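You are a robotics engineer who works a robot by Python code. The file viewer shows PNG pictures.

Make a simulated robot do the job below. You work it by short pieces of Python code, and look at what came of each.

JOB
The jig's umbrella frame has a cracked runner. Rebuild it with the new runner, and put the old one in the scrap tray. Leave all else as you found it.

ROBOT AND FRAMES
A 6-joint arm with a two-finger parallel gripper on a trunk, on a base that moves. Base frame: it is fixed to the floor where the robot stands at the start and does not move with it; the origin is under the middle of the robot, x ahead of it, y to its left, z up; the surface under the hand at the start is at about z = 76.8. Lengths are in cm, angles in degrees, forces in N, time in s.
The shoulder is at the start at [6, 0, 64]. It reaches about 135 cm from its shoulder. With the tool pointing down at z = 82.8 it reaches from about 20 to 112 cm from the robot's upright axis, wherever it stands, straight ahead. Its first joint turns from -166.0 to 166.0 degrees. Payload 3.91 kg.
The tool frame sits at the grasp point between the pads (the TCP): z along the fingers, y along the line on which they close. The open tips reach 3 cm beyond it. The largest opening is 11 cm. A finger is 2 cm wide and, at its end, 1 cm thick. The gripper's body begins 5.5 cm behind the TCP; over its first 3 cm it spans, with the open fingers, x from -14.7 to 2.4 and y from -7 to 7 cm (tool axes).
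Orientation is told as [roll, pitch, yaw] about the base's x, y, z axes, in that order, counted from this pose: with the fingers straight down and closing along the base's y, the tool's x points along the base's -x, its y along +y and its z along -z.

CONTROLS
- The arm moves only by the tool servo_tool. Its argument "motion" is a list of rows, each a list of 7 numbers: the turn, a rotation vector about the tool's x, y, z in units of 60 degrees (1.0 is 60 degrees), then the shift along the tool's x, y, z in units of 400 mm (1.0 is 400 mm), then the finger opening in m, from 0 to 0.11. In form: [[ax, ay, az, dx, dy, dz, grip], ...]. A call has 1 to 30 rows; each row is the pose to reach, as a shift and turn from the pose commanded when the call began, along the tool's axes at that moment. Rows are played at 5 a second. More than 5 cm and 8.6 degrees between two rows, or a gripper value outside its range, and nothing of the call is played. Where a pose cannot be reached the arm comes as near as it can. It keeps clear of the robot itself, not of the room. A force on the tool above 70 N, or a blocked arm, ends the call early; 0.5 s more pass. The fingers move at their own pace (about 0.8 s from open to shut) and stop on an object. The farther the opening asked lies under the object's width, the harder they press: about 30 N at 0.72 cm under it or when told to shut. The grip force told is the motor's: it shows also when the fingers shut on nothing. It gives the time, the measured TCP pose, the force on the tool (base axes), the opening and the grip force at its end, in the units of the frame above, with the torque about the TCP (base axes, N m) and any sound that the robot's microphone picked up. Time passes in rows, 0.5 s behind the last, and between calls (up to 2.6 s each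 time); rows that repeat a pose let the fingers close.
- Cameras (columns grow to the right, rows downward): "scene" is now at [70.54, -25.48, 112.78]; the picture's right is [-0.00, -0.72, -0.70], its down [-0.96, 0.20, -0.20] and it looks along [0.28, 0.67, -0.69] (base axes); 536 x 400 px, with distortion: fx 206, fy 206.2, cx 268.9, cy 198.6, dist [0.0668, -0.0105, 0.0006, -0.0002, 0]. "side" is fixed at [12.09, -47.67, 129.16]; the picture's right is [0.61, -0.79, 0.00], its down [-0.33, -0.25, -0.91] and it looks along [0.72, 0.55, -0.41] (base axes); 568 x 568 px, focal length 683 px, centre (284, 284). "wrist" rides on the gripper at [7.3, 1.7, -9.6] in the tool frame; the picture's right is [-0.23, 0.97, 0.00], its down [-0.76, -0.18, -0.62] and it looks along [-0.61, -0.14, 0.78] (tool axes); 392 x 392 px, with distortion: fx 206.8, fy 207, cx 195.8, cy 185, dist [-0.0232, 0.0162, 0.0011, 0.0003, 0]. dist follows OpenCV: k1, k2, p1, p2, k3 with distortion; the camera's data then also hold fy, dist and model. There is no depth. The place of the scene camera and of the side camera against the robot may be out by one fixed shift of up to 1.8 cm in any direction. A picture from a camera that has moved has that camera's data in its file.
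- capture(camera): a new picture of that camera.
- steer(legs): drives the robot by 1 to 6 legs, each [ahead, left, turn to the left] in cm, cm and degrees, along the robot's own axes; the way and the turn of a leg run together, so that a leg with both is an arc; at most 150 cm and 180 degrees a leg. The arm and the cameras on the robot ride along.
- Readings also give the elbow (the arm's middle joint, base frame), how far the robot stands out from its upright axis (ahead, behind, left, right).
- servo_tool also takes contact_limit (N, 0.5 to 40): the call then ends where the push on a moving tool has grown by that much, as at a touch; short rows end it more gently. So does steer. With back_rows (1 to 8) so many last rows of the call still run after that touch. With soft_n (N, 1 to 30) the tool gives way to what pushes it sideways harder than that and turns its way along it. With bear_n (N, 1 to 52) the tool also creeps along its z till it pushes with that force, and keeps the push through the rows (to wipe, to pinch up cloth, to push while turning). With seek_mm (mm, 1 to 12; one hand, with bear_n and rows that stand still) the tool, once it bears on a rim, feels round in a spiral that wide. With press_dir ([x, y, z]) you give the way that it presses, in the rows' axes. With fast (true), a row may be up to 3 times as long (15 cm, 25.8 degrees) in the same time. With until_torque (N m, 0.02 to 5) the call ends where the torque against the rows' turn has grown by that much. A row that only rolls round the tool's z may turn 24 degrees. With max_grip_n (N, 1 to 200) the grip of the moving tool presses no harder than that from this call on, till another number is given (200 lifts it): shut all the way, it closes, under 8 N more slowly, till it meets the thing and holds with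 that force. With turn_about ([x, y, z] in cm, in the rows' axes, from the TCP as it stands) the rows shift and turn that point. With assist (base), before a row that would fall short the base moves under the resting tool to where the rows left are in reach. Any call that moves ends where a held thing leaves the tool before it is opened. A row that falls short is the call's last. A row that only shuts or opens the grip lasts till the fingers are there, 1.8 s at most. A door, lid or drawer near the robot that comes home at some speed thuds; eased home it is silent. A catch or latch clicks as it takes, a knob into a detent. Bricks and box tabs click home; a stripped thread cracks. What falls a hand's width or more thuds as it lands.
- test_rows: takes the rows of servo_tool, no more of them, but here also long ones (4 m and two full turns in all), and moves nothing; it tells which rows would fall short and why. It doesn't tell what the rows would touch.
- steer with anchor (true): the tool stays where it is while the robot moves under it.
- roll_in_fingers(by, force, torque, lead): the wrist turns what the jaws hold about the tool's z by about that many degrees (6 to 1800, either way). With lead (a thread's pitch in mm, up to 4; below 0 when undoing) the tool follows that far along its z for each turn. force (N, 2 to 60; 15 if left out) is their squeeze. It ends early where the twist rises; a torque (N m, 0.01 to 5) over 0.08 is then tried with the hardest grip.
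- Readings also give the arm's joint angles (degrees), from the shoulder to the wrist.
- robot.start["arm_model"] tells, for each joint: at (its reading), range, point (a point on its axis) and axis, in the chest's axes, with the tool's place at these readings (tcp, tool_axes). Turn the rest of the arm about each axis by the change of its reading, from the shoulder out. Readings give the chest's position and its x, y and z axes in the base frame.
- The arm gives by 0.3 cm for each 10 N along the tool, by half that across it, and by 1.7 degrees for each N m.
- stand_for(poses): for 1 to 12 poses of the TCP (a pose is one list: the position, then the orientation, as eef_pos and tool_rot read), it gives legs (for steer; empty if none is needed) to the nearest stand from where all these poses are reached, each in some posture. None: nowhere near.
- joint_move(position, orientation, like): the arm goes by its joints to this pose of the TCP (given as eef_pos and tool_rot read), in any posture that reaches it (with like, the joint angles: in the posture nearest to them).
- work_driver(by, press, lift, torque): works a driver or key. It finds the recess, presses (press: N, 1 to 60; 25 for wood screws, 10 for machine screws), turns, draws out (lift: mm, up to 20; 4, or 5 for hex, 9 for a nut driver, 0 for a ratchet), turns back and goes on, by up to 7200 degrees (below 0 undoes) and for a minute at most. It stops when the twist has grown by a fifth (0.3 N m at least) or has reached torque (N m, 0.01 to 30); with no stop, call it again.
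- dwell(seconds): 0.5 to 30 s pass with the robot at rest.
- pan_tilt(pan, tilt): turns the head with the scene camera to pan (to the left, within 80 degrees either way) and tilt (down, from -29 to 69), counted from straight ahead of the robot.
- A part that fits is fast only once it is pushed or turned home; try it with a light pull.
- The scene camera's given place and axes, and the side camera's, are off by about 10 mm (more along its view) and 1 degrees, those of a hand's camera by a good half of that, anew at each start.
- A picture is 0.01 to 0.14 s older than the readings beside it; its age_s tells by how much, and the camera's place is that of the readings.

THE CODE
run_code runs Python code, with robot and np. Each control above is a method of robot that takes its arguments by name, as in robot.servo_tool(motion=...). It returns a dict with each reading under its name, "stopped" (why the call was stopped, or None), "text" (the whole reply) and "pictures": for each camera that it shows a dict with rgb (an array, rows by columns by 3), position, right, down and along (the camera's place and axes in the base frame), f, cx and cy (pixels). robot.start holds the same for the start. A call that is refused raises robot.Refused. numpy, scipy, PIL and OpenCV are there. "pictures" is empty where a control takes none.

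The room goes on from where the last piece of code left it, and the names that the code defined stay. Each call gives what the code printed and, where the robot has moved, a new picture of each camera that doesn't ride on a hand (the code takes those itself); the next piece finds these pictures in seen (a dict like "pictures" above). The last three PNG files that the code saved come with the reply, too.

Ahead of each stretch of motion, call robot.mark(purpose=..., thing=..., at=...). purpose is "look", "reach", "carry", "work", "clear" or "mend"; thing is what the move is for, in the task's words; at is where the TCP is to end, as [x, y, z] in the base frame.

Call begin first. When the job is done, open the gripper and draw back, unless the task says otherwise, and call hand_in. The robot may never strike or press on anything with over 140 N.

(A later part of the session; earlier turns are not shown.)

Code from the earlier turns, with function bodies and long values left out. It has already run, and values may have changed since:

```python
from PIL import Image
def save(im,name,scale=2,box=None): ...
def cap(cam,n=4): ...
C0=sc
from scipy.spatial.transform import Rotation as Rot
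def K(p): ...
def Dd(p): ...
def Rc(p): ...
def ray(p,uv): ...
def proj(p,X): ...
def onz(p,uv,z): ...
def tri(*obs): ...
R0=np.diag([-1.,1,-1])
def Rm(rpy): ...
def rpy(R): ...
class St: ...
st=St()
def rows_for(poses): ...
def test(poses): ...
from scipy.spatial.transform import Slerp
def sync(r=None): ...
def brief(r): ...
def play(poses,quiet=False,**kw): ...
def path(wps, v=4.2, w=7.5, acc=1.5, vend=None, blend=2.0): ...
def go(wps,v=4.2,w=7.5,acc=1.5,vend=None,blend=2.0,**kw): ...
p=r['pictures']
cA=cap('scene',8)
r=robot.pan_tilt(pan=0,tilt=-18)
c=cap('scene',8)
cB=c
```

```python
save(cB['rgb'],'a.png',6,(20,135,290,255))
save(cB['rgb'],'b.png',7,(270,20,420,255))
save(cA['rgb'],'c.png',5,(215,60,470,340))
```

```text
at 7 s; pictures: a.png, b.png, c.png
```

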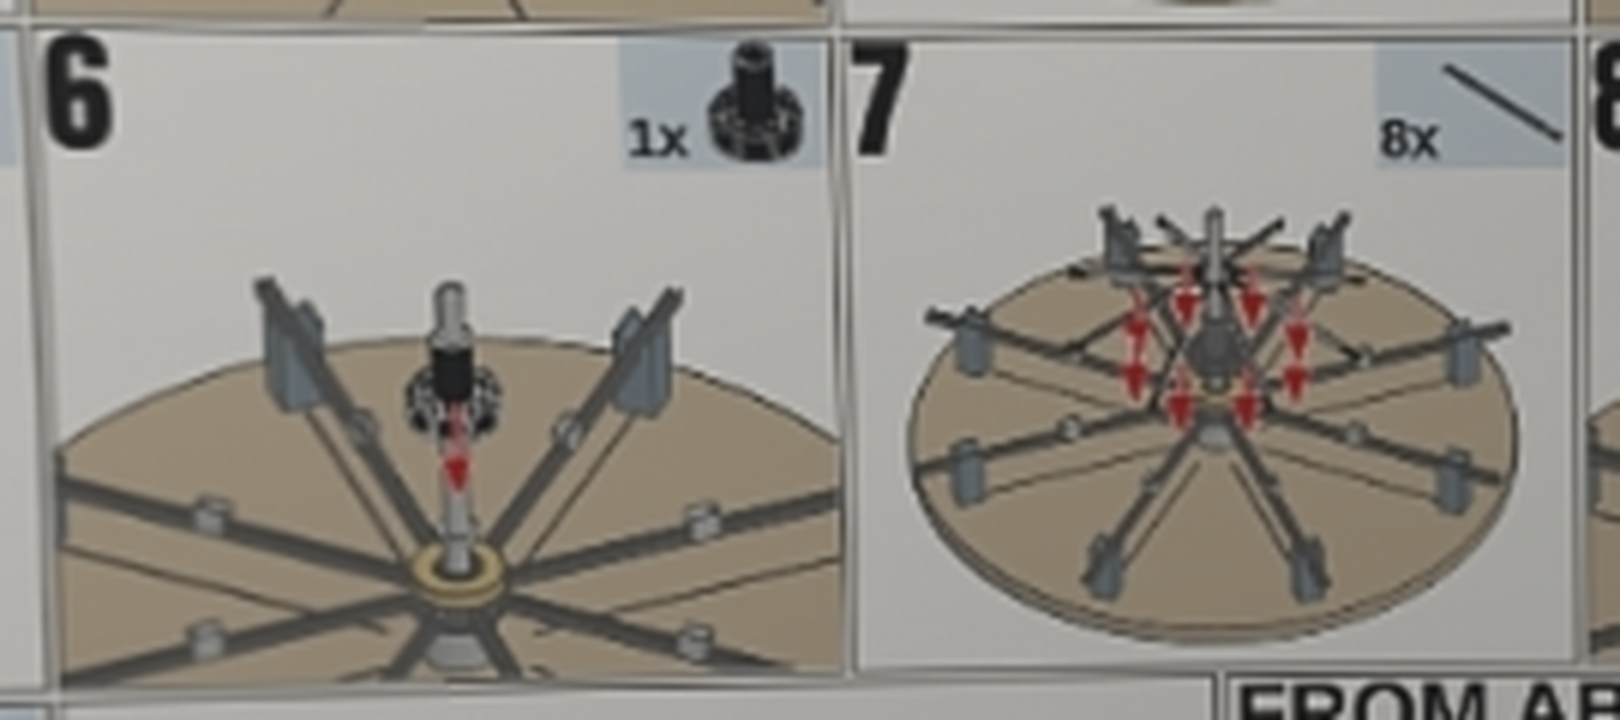

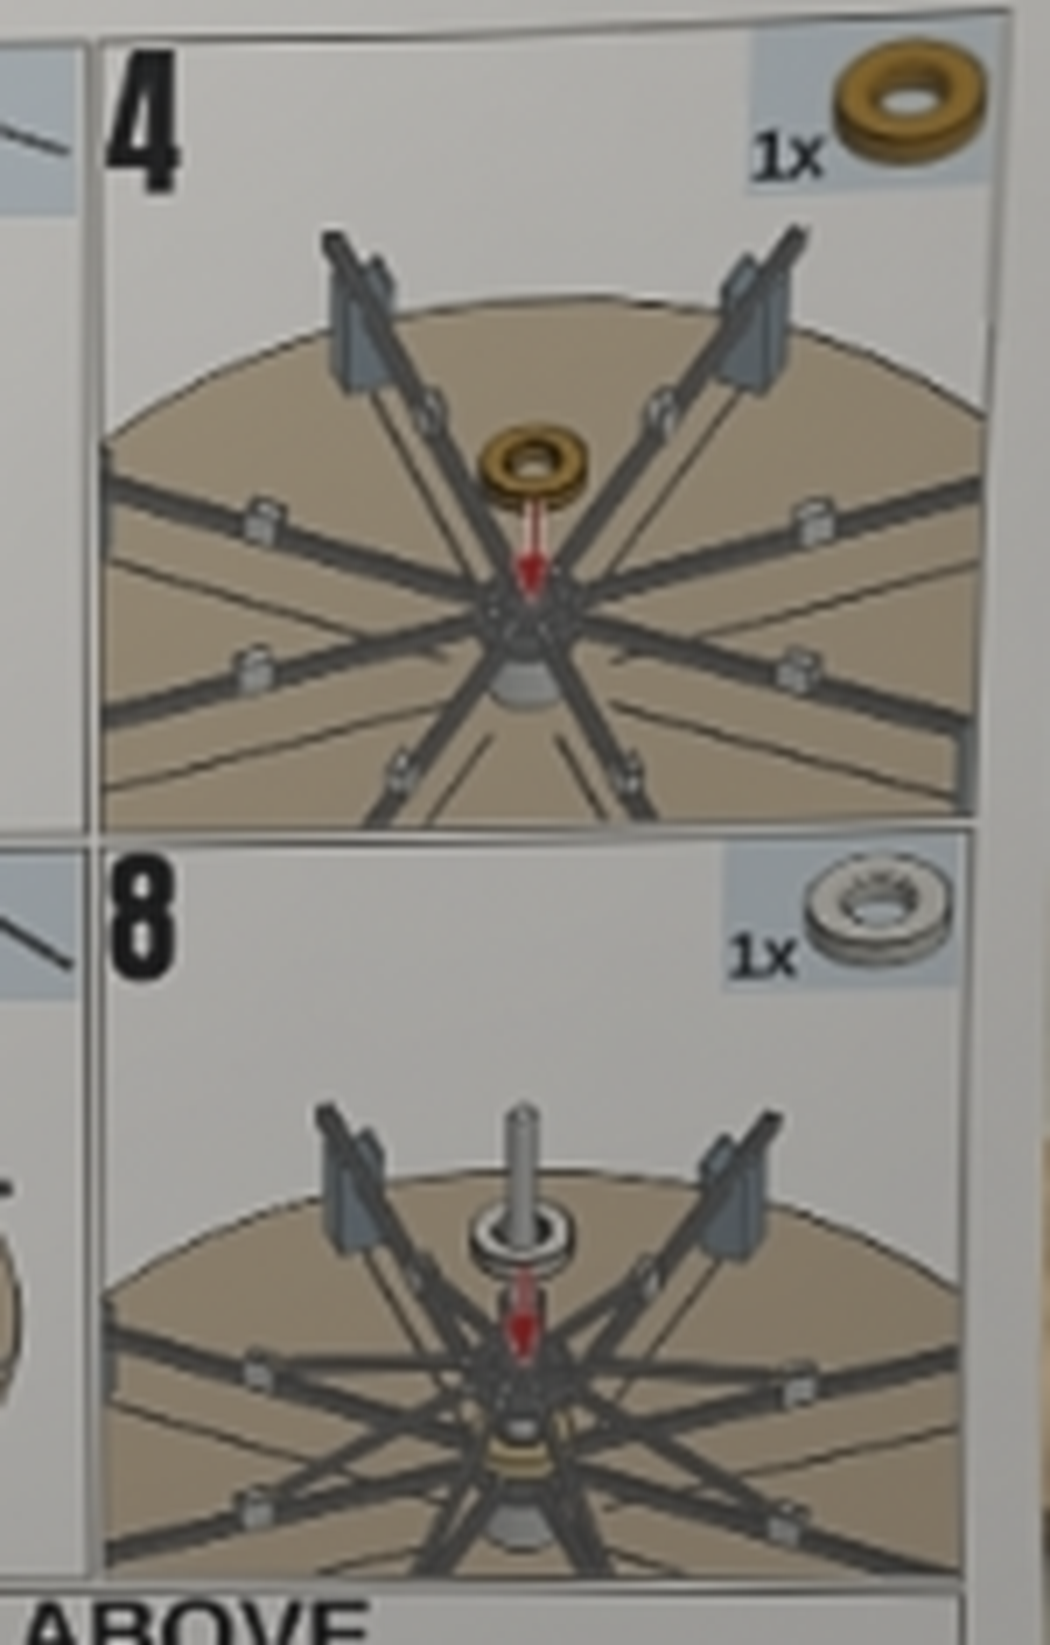

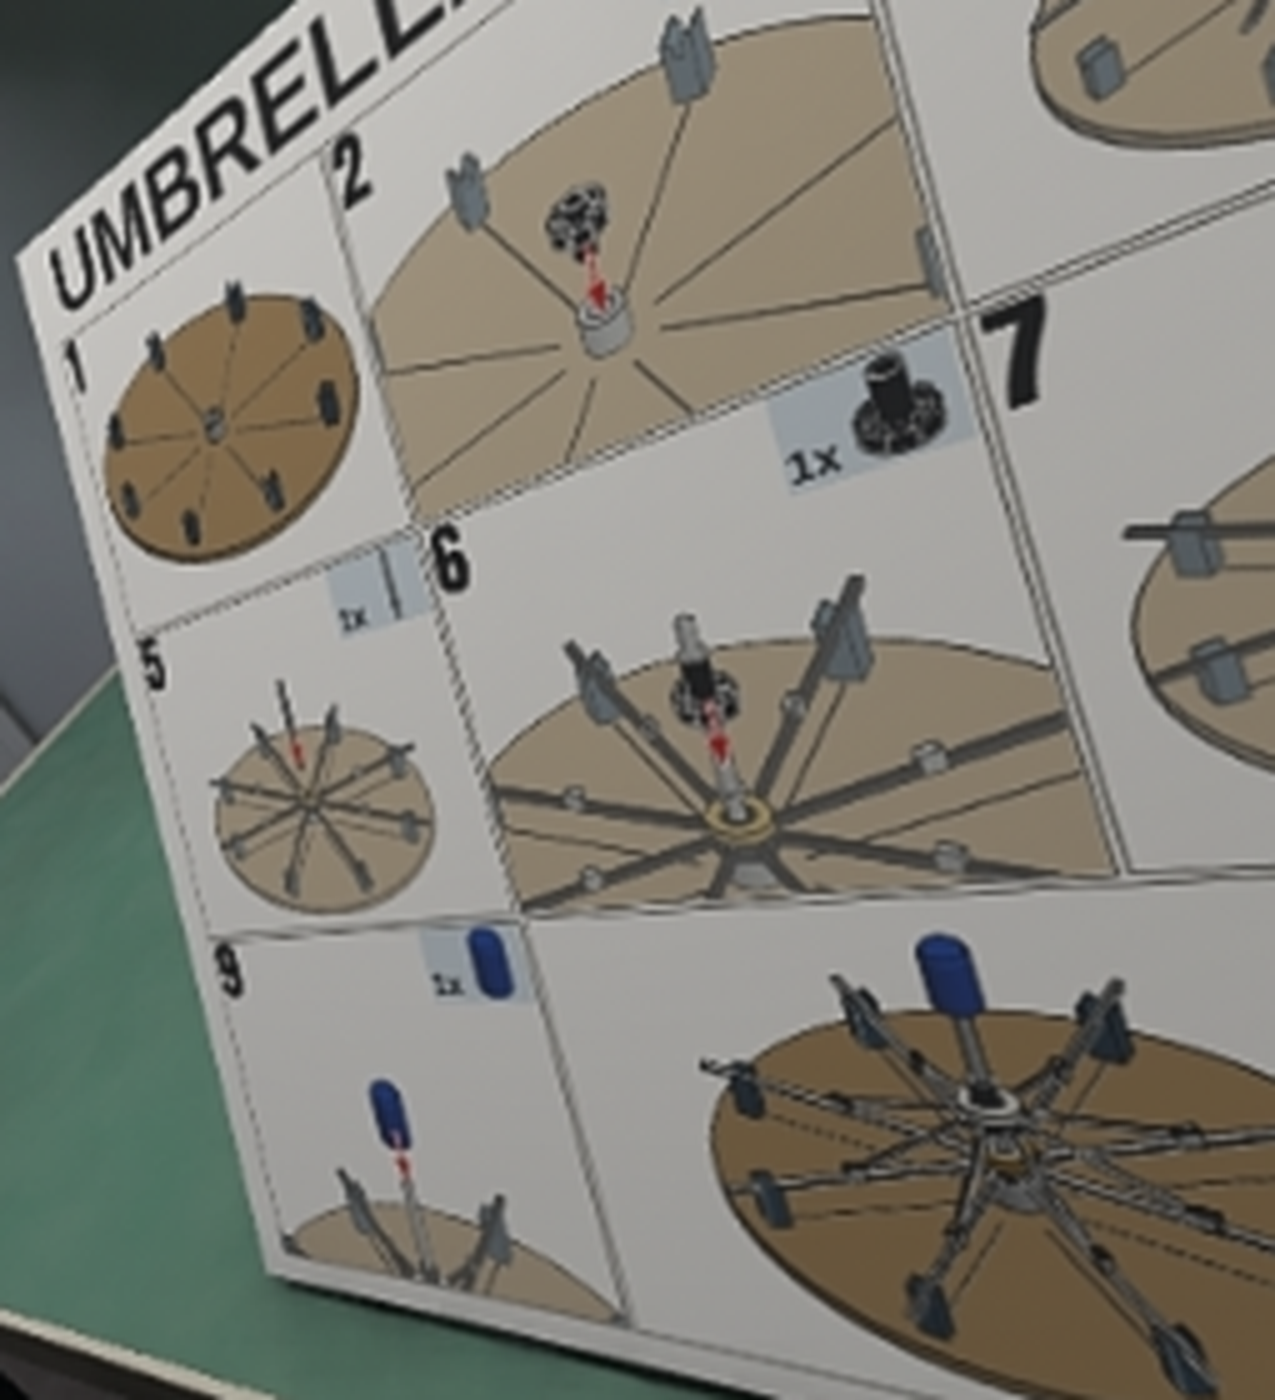

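```python
LOG={}
def snap(name,n=5,cams=('wrist','scene','side')):
    d={}
    for c in cams: d[c]=cap(c,n)
    r=robot.capture(camera='side')
    rr=r if 'eef_pos' in r else st.last
    d['p']=np.array(rr['eef_pos'],float); d['R']=Rm(rr['tool_rot']); d['gap']=rr['finger_gap']; d['head']=rr.get('head pan, tilt'); d['q']=rr.get('joint angles')
    LOG[name]=d; return d
print(robot.capture(camera='side').keys())
d=snap('card')
robot.mark(purpose='reach',thing='handle (passing over the parts board)',at=[54,20,97])
r=go([((43,36,94),Rm((0,-22,0)),0.11),((54,20,97),Rm((0,0,0)),0.11)],blend=10)
d=snap('board')
save(d['wrist']['rgb'],'a.png',2.5); save(d['scene']['rgb'],'b.png',3); save(d['side']['rgb'],'c.png',2)
```

```text
dict_keys(['stopped', 'text', 'taken', 'pictures'])
t 10.2 pos [53.75, 19.91, 97.35] rot [0.2, 0.0, 0.1] F [-0.5, 0.2, -0.3] T [-0.01, 0.03, -0.01] gap 10.98 gf 0.1 stop None
   | joints allow a turn about the tool's z of: [150.0, -190.0]
at 10 s; pictures: scene, side, a.png, b.png, c.png
```

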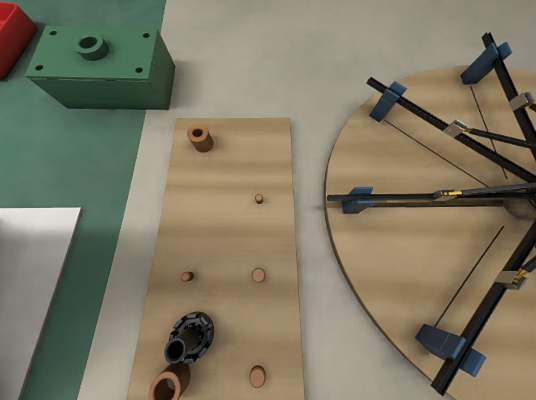

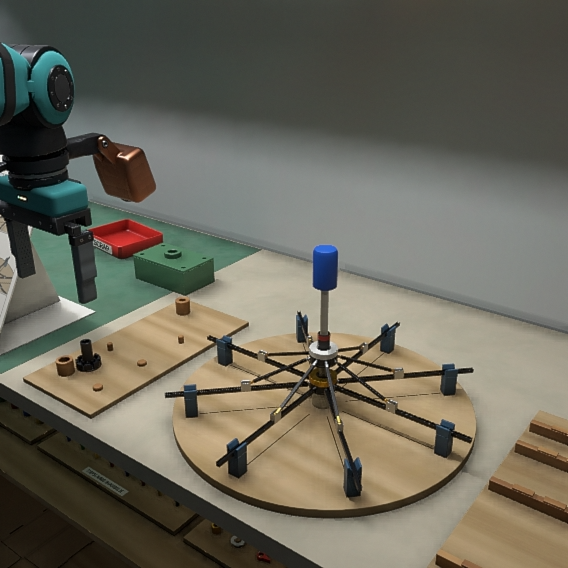

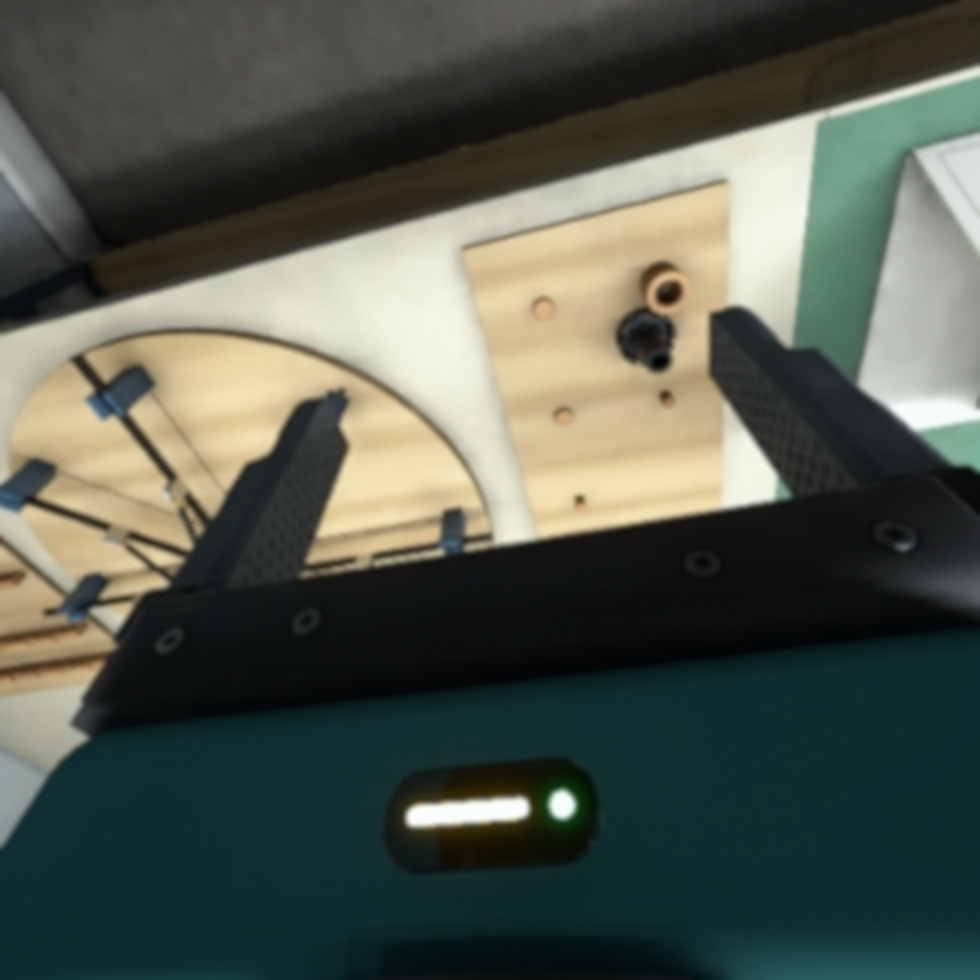

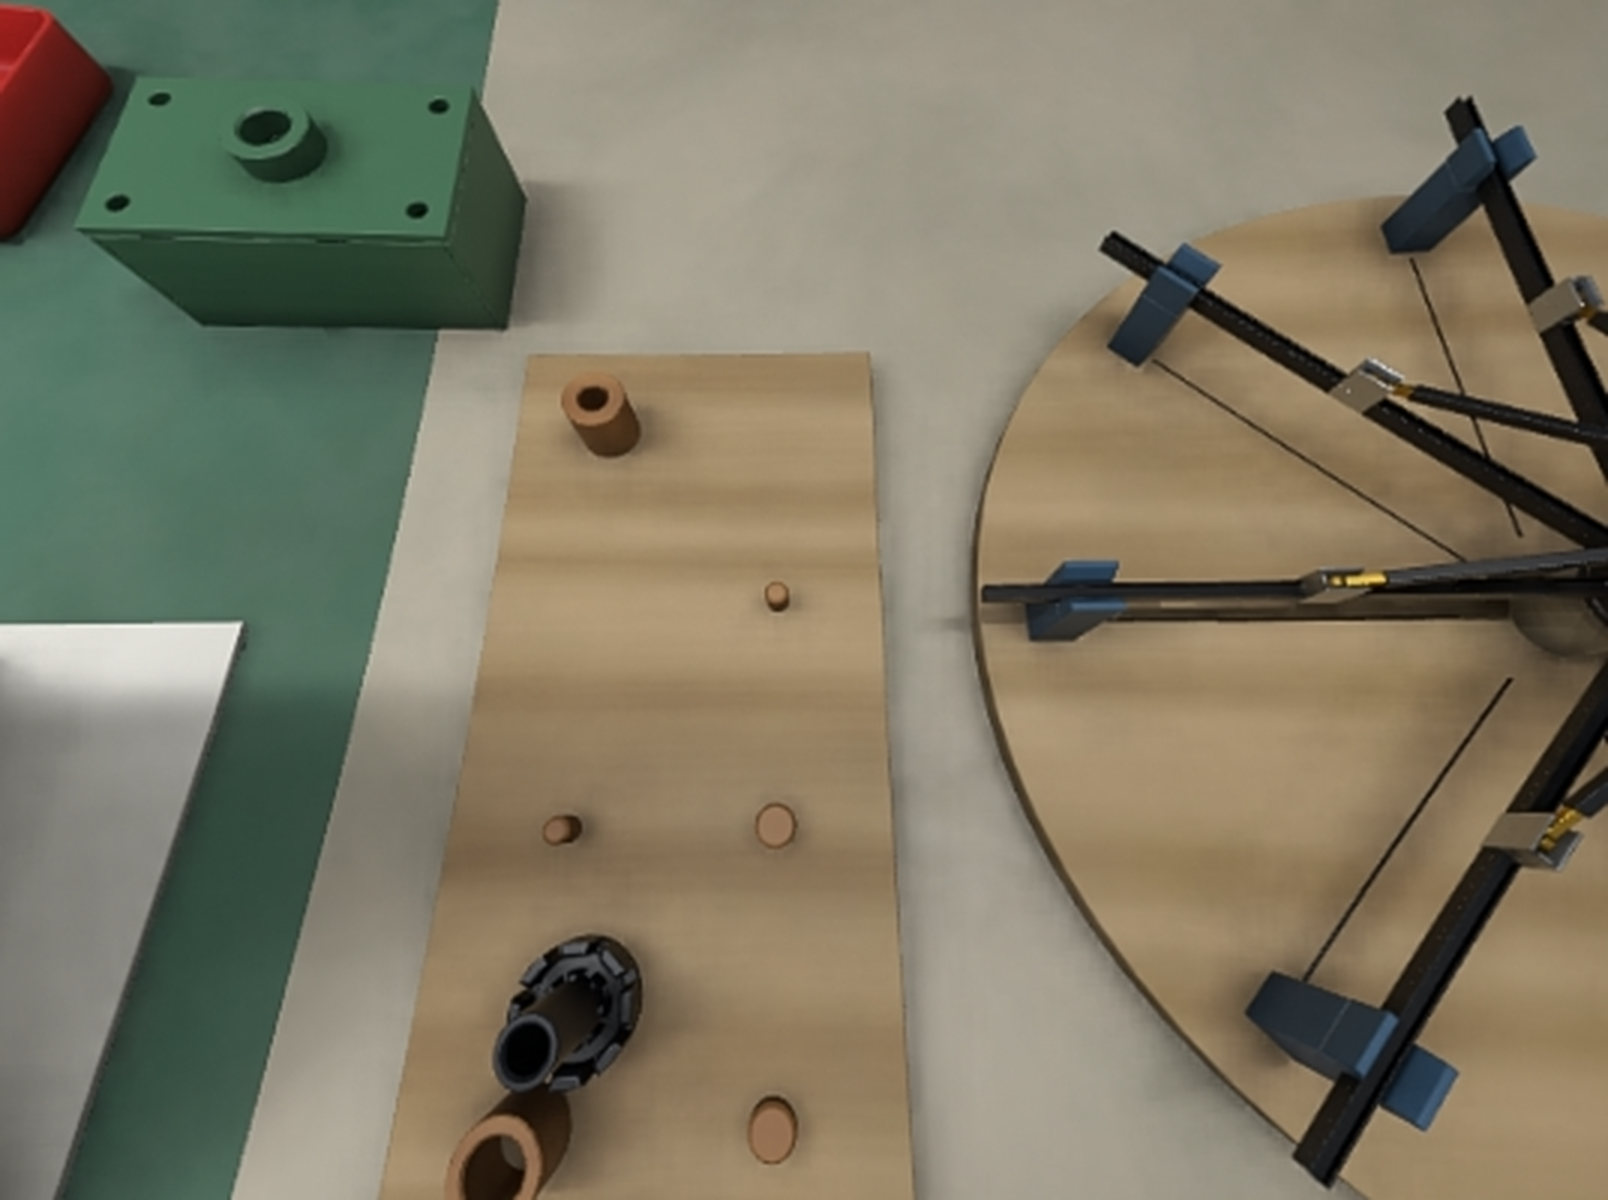

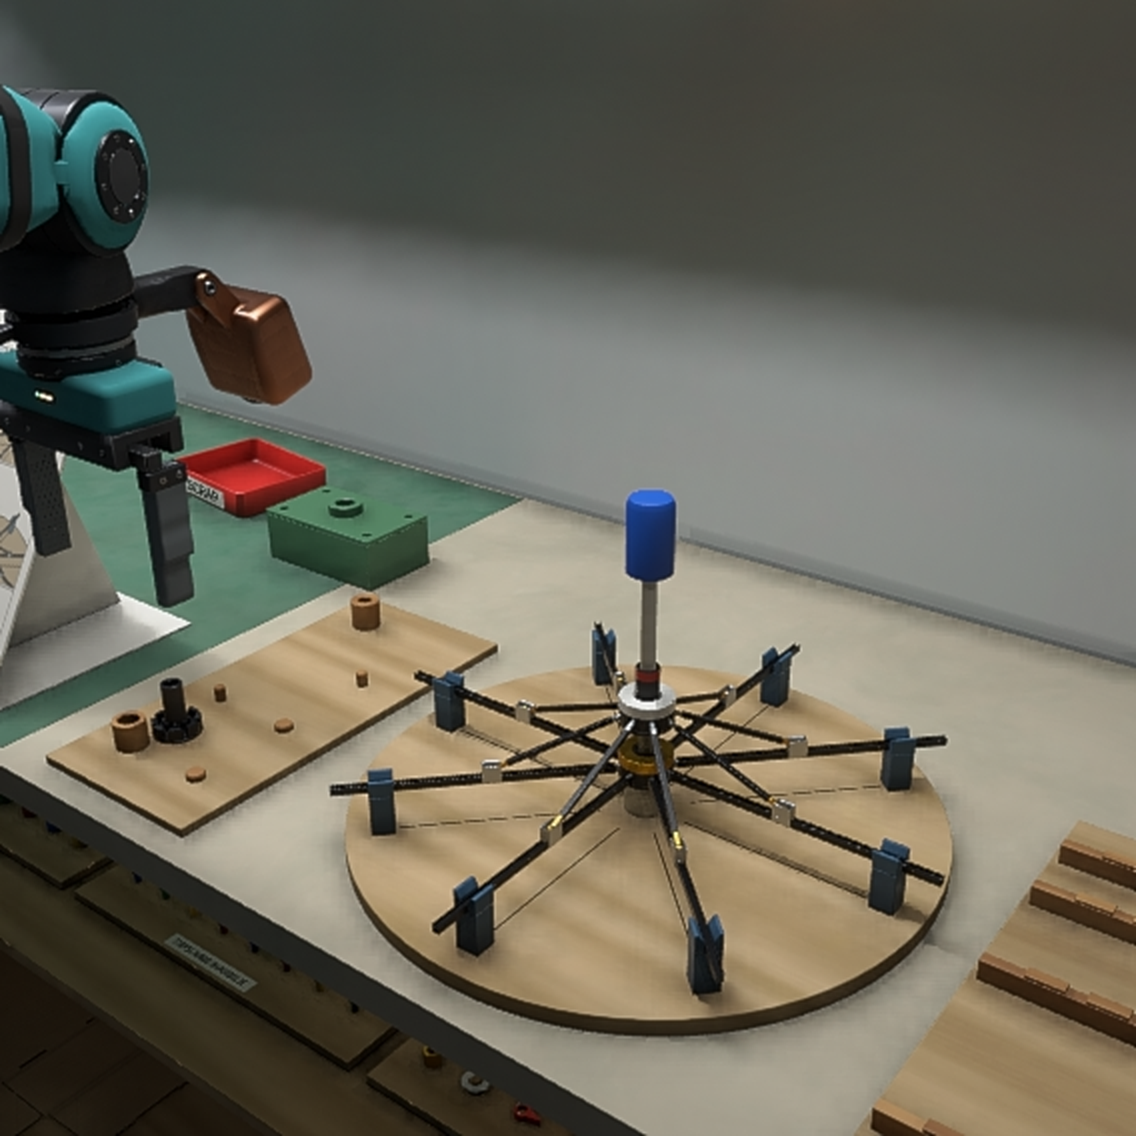

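```python
from PIL import ImageDraw
def show(p,name,box=None,scale=4,pts=None,lines=None,grid=0,gamma=1.0,col=(255,0,0)):
    a=np.clip(p['rgb'],0,255)
    if gamma!=1: a=255*(a/255)**gamma
    H,W=a.shape[:2]; box=box or (0,0,W,H); box=tuple(int(round(b)) for b in box)
    I=Image.fromarray(a.astype(np.uint8)).crop(box); I=I.resize((int(I.width*scale),int(I.height*scale)),Image.BICUBIC)
    D=ImageDraw.Draw(I); f=lambda uv:((uv[0]-box[0]+0.5)*scale,(uv[1]-box[1]+0.5)*scale)
    if grid:
        for x in range((box[0]//grid+1)*grid,box[2],grid):
            X=f((x,0))[0]; D.line([(X,0),(X,8)],fill=(0,255,255)); D.text((X+2,8),str(x),fill=(0,255,255))
            for y in range((box[1]//grid+1)*grid,box[3],grid):
                Y=f((0,y))[1]; D.ellipse([X-1,Y-1,X+1,Y+1],fill=(0,255,255))
        for y in range((box[1]//grid+1)*grid,box[3],grid):
            Y=f((0,y))[1]; D.line([(0,Y),(8,Y)],fill=(0,255,255)); D.text((10,Y-5),str(y),fill=(0,255,255))
    if pts is not None:
        for uv in proj(p,pts):
            x,y=f(uv); D.line([(x-4,y),(x+4,y)],fill=col); D.line([(x,y-4),(x,y+4)],fill=col)
    for L in lines or []:
        D.line([f(uv) for uv in proj(p,L)],fill=col)
    if name: I.save(name)
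    return I
d=LOG['board']
T=lambda d,x:d['p']+np.array(x,float)@d['R'].T
print(d['R'].T@(d['scene']['position']-d['p']), d['R'].T@(d['wrist']['position']-d['p']))
show(d['side'],'a.png',(0,100,200,320),6,pts=T(d,[(0,0,0),(1,5.5,3),(-1,5.5,3),(1,-5.5,3),(-1,-5.5,3),(1,-6.5,3),(-11.2,0,-12.8),(-14.6,0,-2.1),(2.4,-7,-5.5),(-2.4,-7,-5.5)]),grid=20)
show(d['scene'],'b.png',(140,295,240,395),11,gamma=0.55,grid=10)
show(d['scene'],'c.png',(420,80,536,300),6,gamma=0.7,grid=10)
```

```text
[-14.8    0.04  -1.94] [ 7.23  1.7  -9.48]
at 10 s; pictures: a.png, b.png, c.png
```

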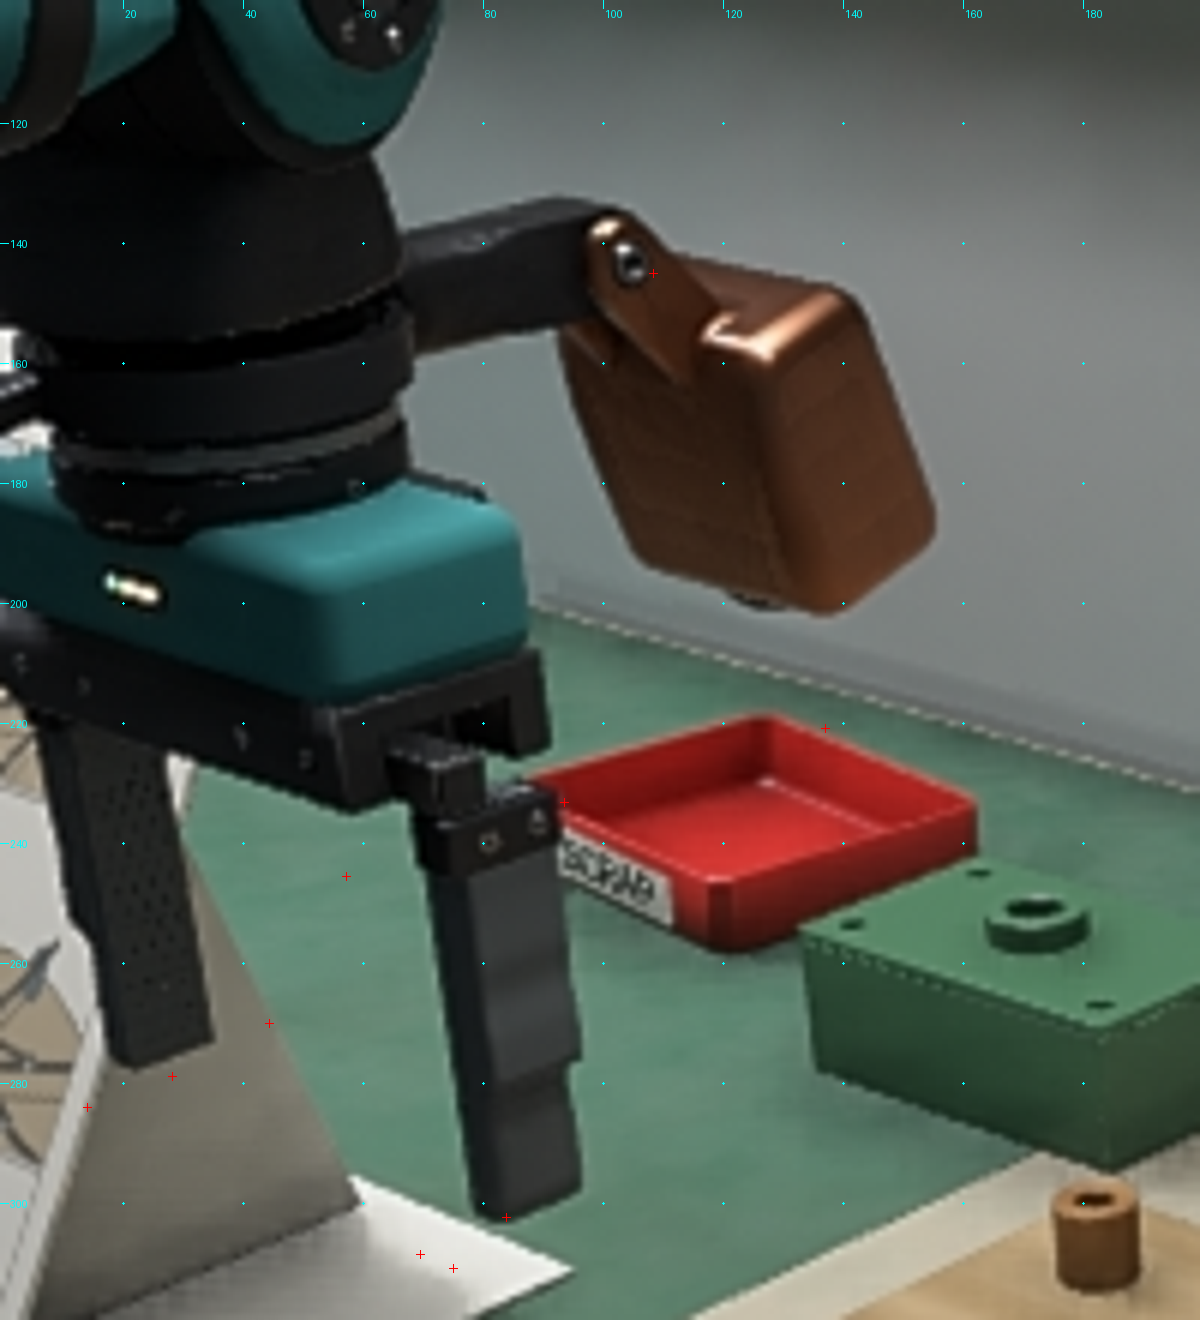

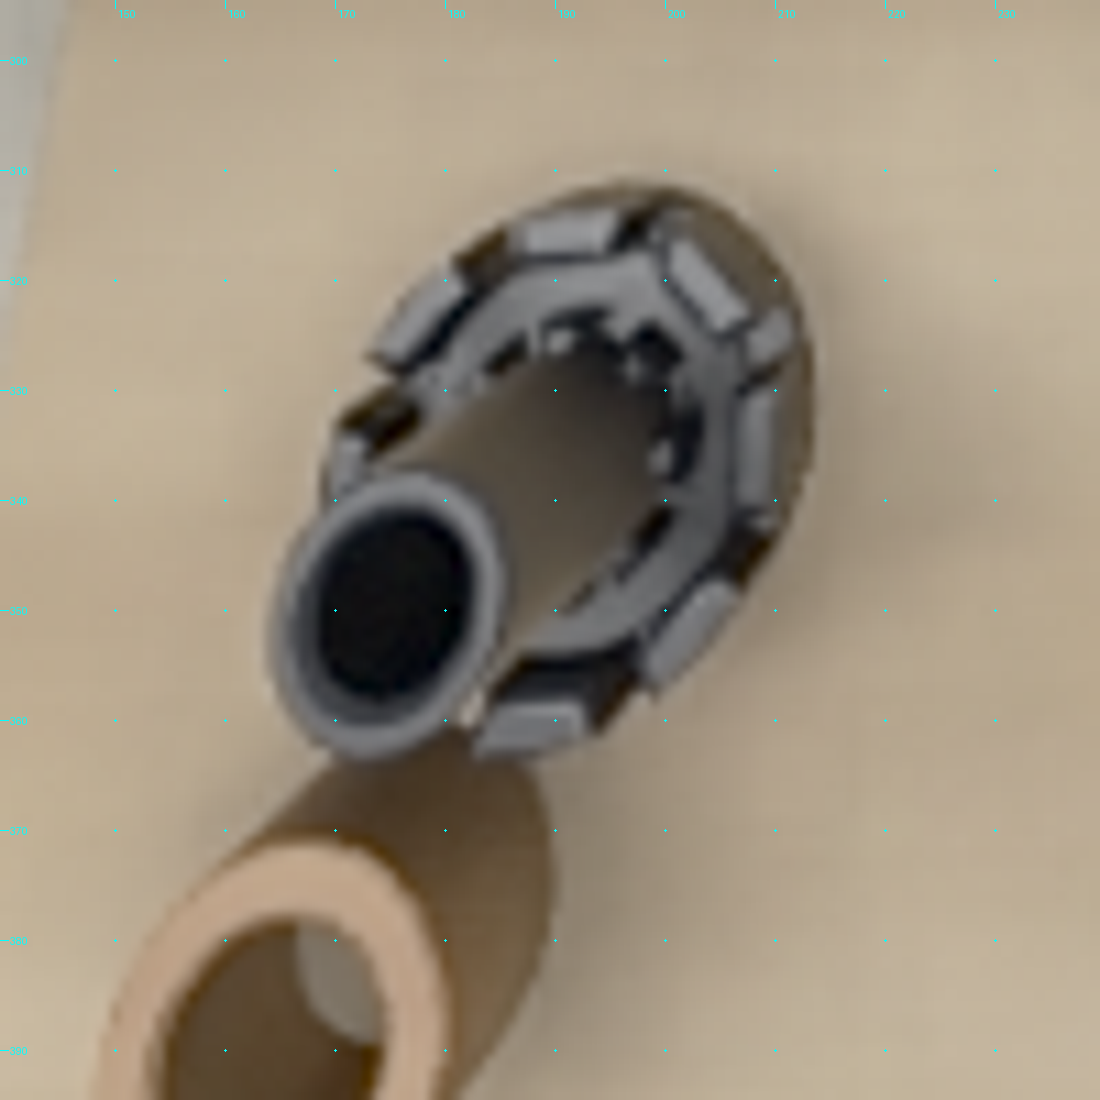

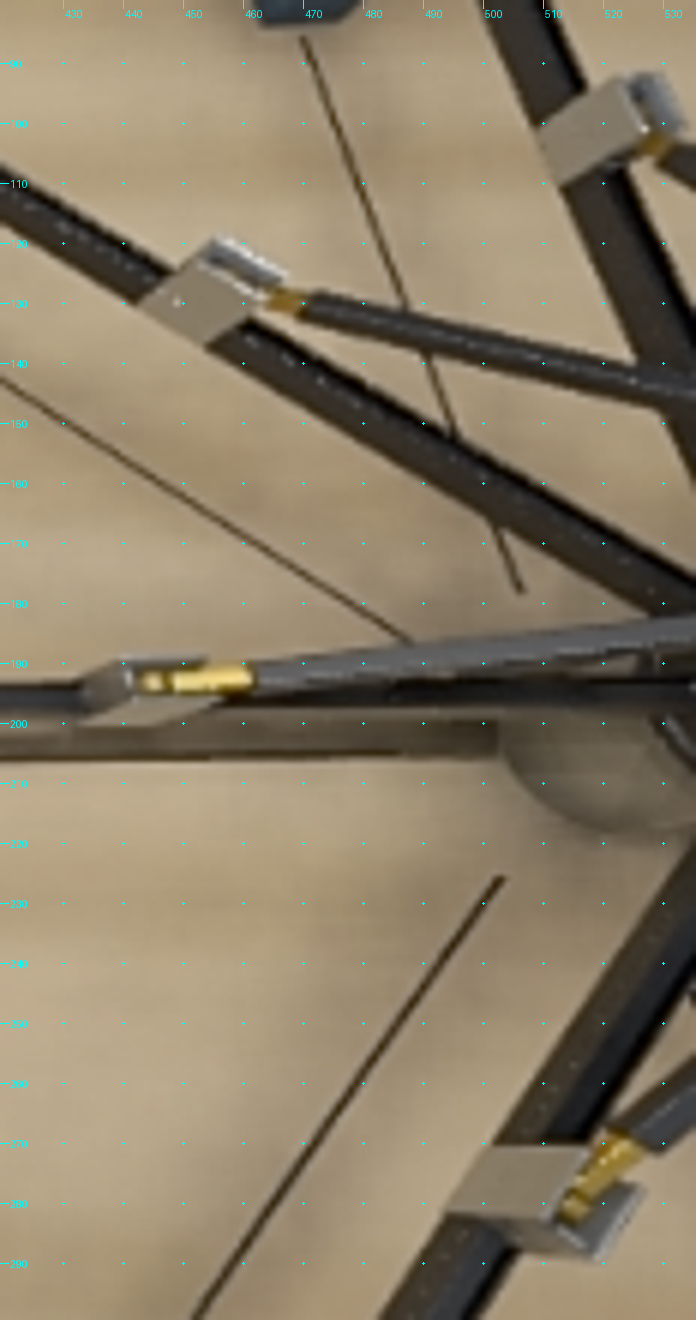

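```python
robot.mark(purpose='look',thing='fingertips and parts board',at=[54,20,97])
r=robot.pan_tilt(pan=0,tilt=30); brief(r); st.last=r
d=snap('board2')
print(d['R'].T@(d['scene']['position']-d['p']), d['R'].T@d['scene']['along'])
show(d['scene'],'a.png',scale=3,grid=50,pts=T(d,[(1,5.5,3),(-1,5.5,3),(1,-5.5,3),(-1,-5.5,3)]))
show(d['side'],'b.png',(0,100,200,320),5)
show(d['wrist'],'c.png',scale=2.5,pts=T(d,[(1,5.5,3),(-1,5.5,3),(1,-5.5,3),(-1,-5.5,3)]))
```

```text
t 11.8 pos [53.76, 19.91, 97.35] rot [0.1, 0.0, 0.1] F [0.1, -0.2, 0.2] T [-0.02, 0.02, -0.01] gap 10.98 gf 0.1 stop None
[-4.63  0.03 -0.98] [0.5  0.   0.87]
at 12 s; pictures: scene, side, a.png, b.png, c.png
```

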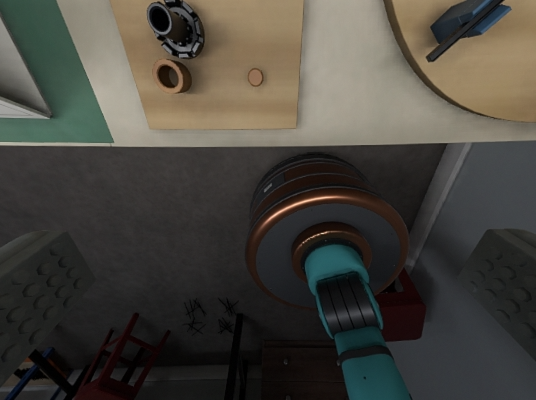

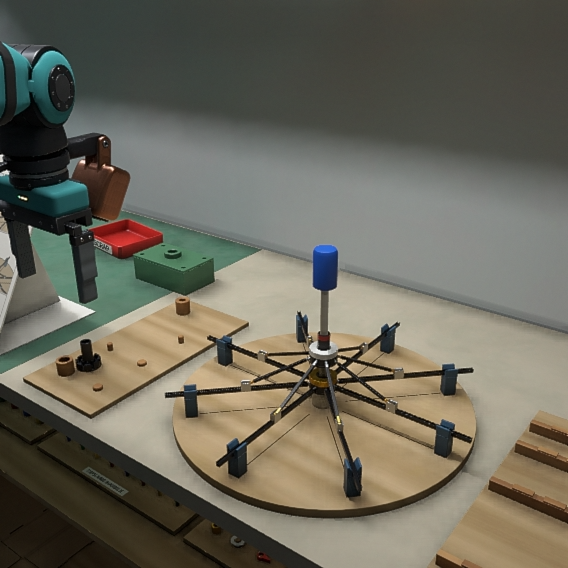

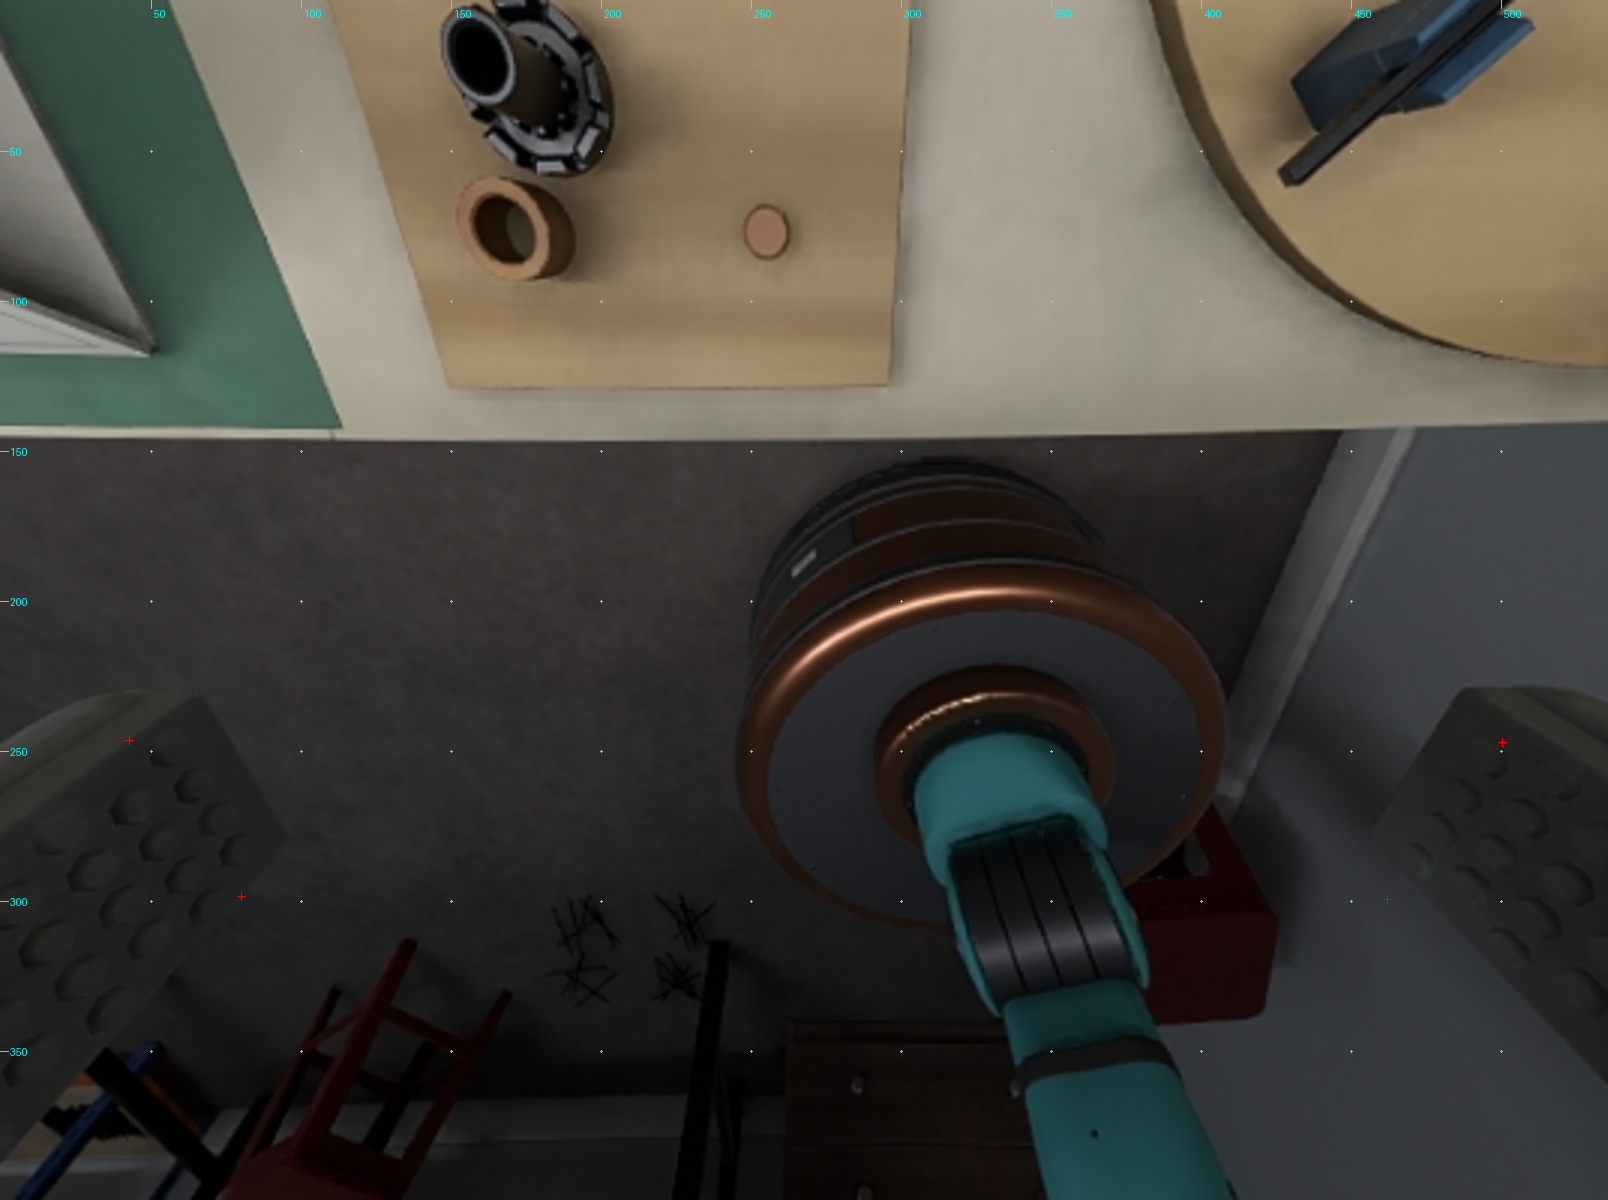

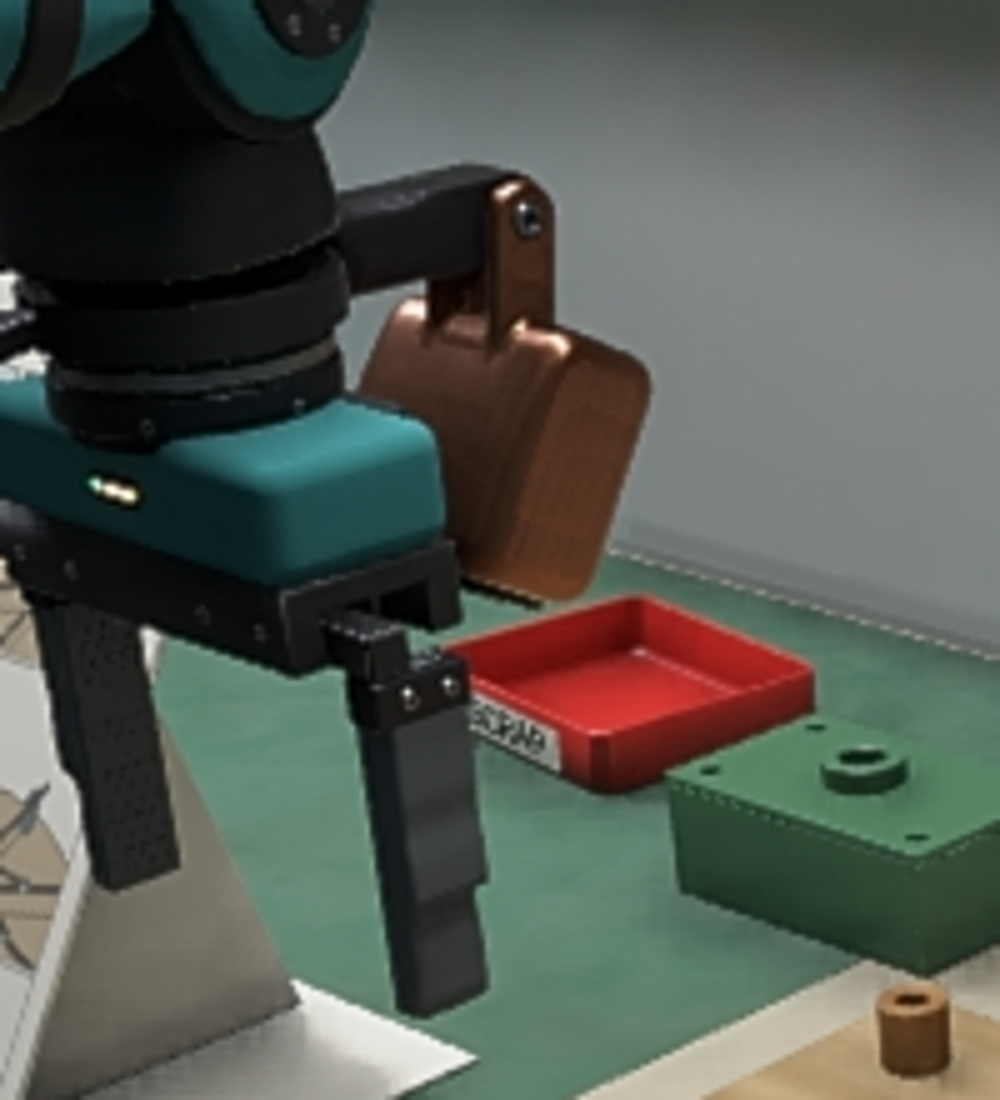

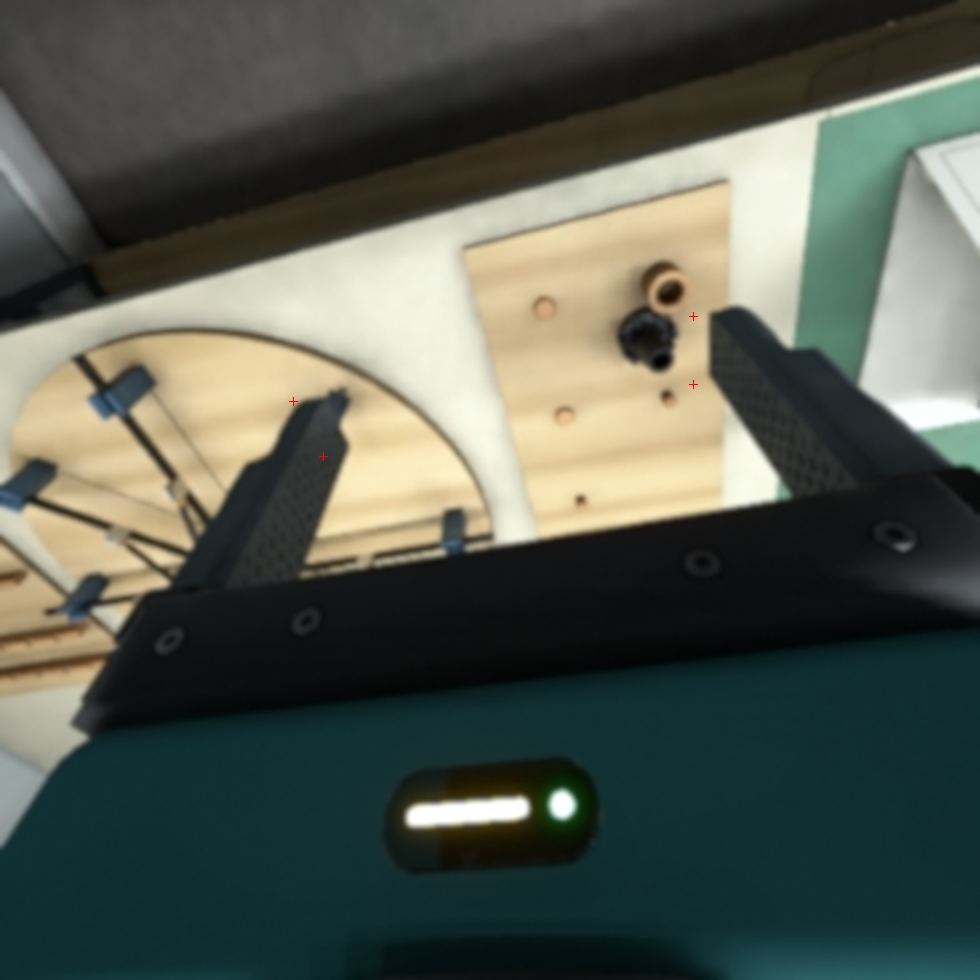

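```python
sync()
robot.mark(purpose='reach',thing='handle',at=[74.5,-6,98.5])
r=go([((63,9,105.5),Rm((0,0,0)),0.08),((74.5,-6,106),Rm((0,0,0)),0.05)],blend=6)
d=snap('hhover')
show(d['scene'],'a.png',scale=3,grid=50)
show(d['side'],'b.png',(200,60,450,330),4)
show(d['wrist'],'c.png',(0,0,392,260),scale=4,grid=50)
```

```text
t 15.3 pos [74.5, -5.93, 105.83] rot [0.1, 0.3, 0.1] F [0.1, -0.8, 0.9] T [-0.01, 0.01, 0.03] gap 5.07 gf 0.1 stop None
   | joints allow a turn about the tool's z of: [170.0, -160.0]
at 15 s; pictures: scene, side, a.png, b.png, c.png
```

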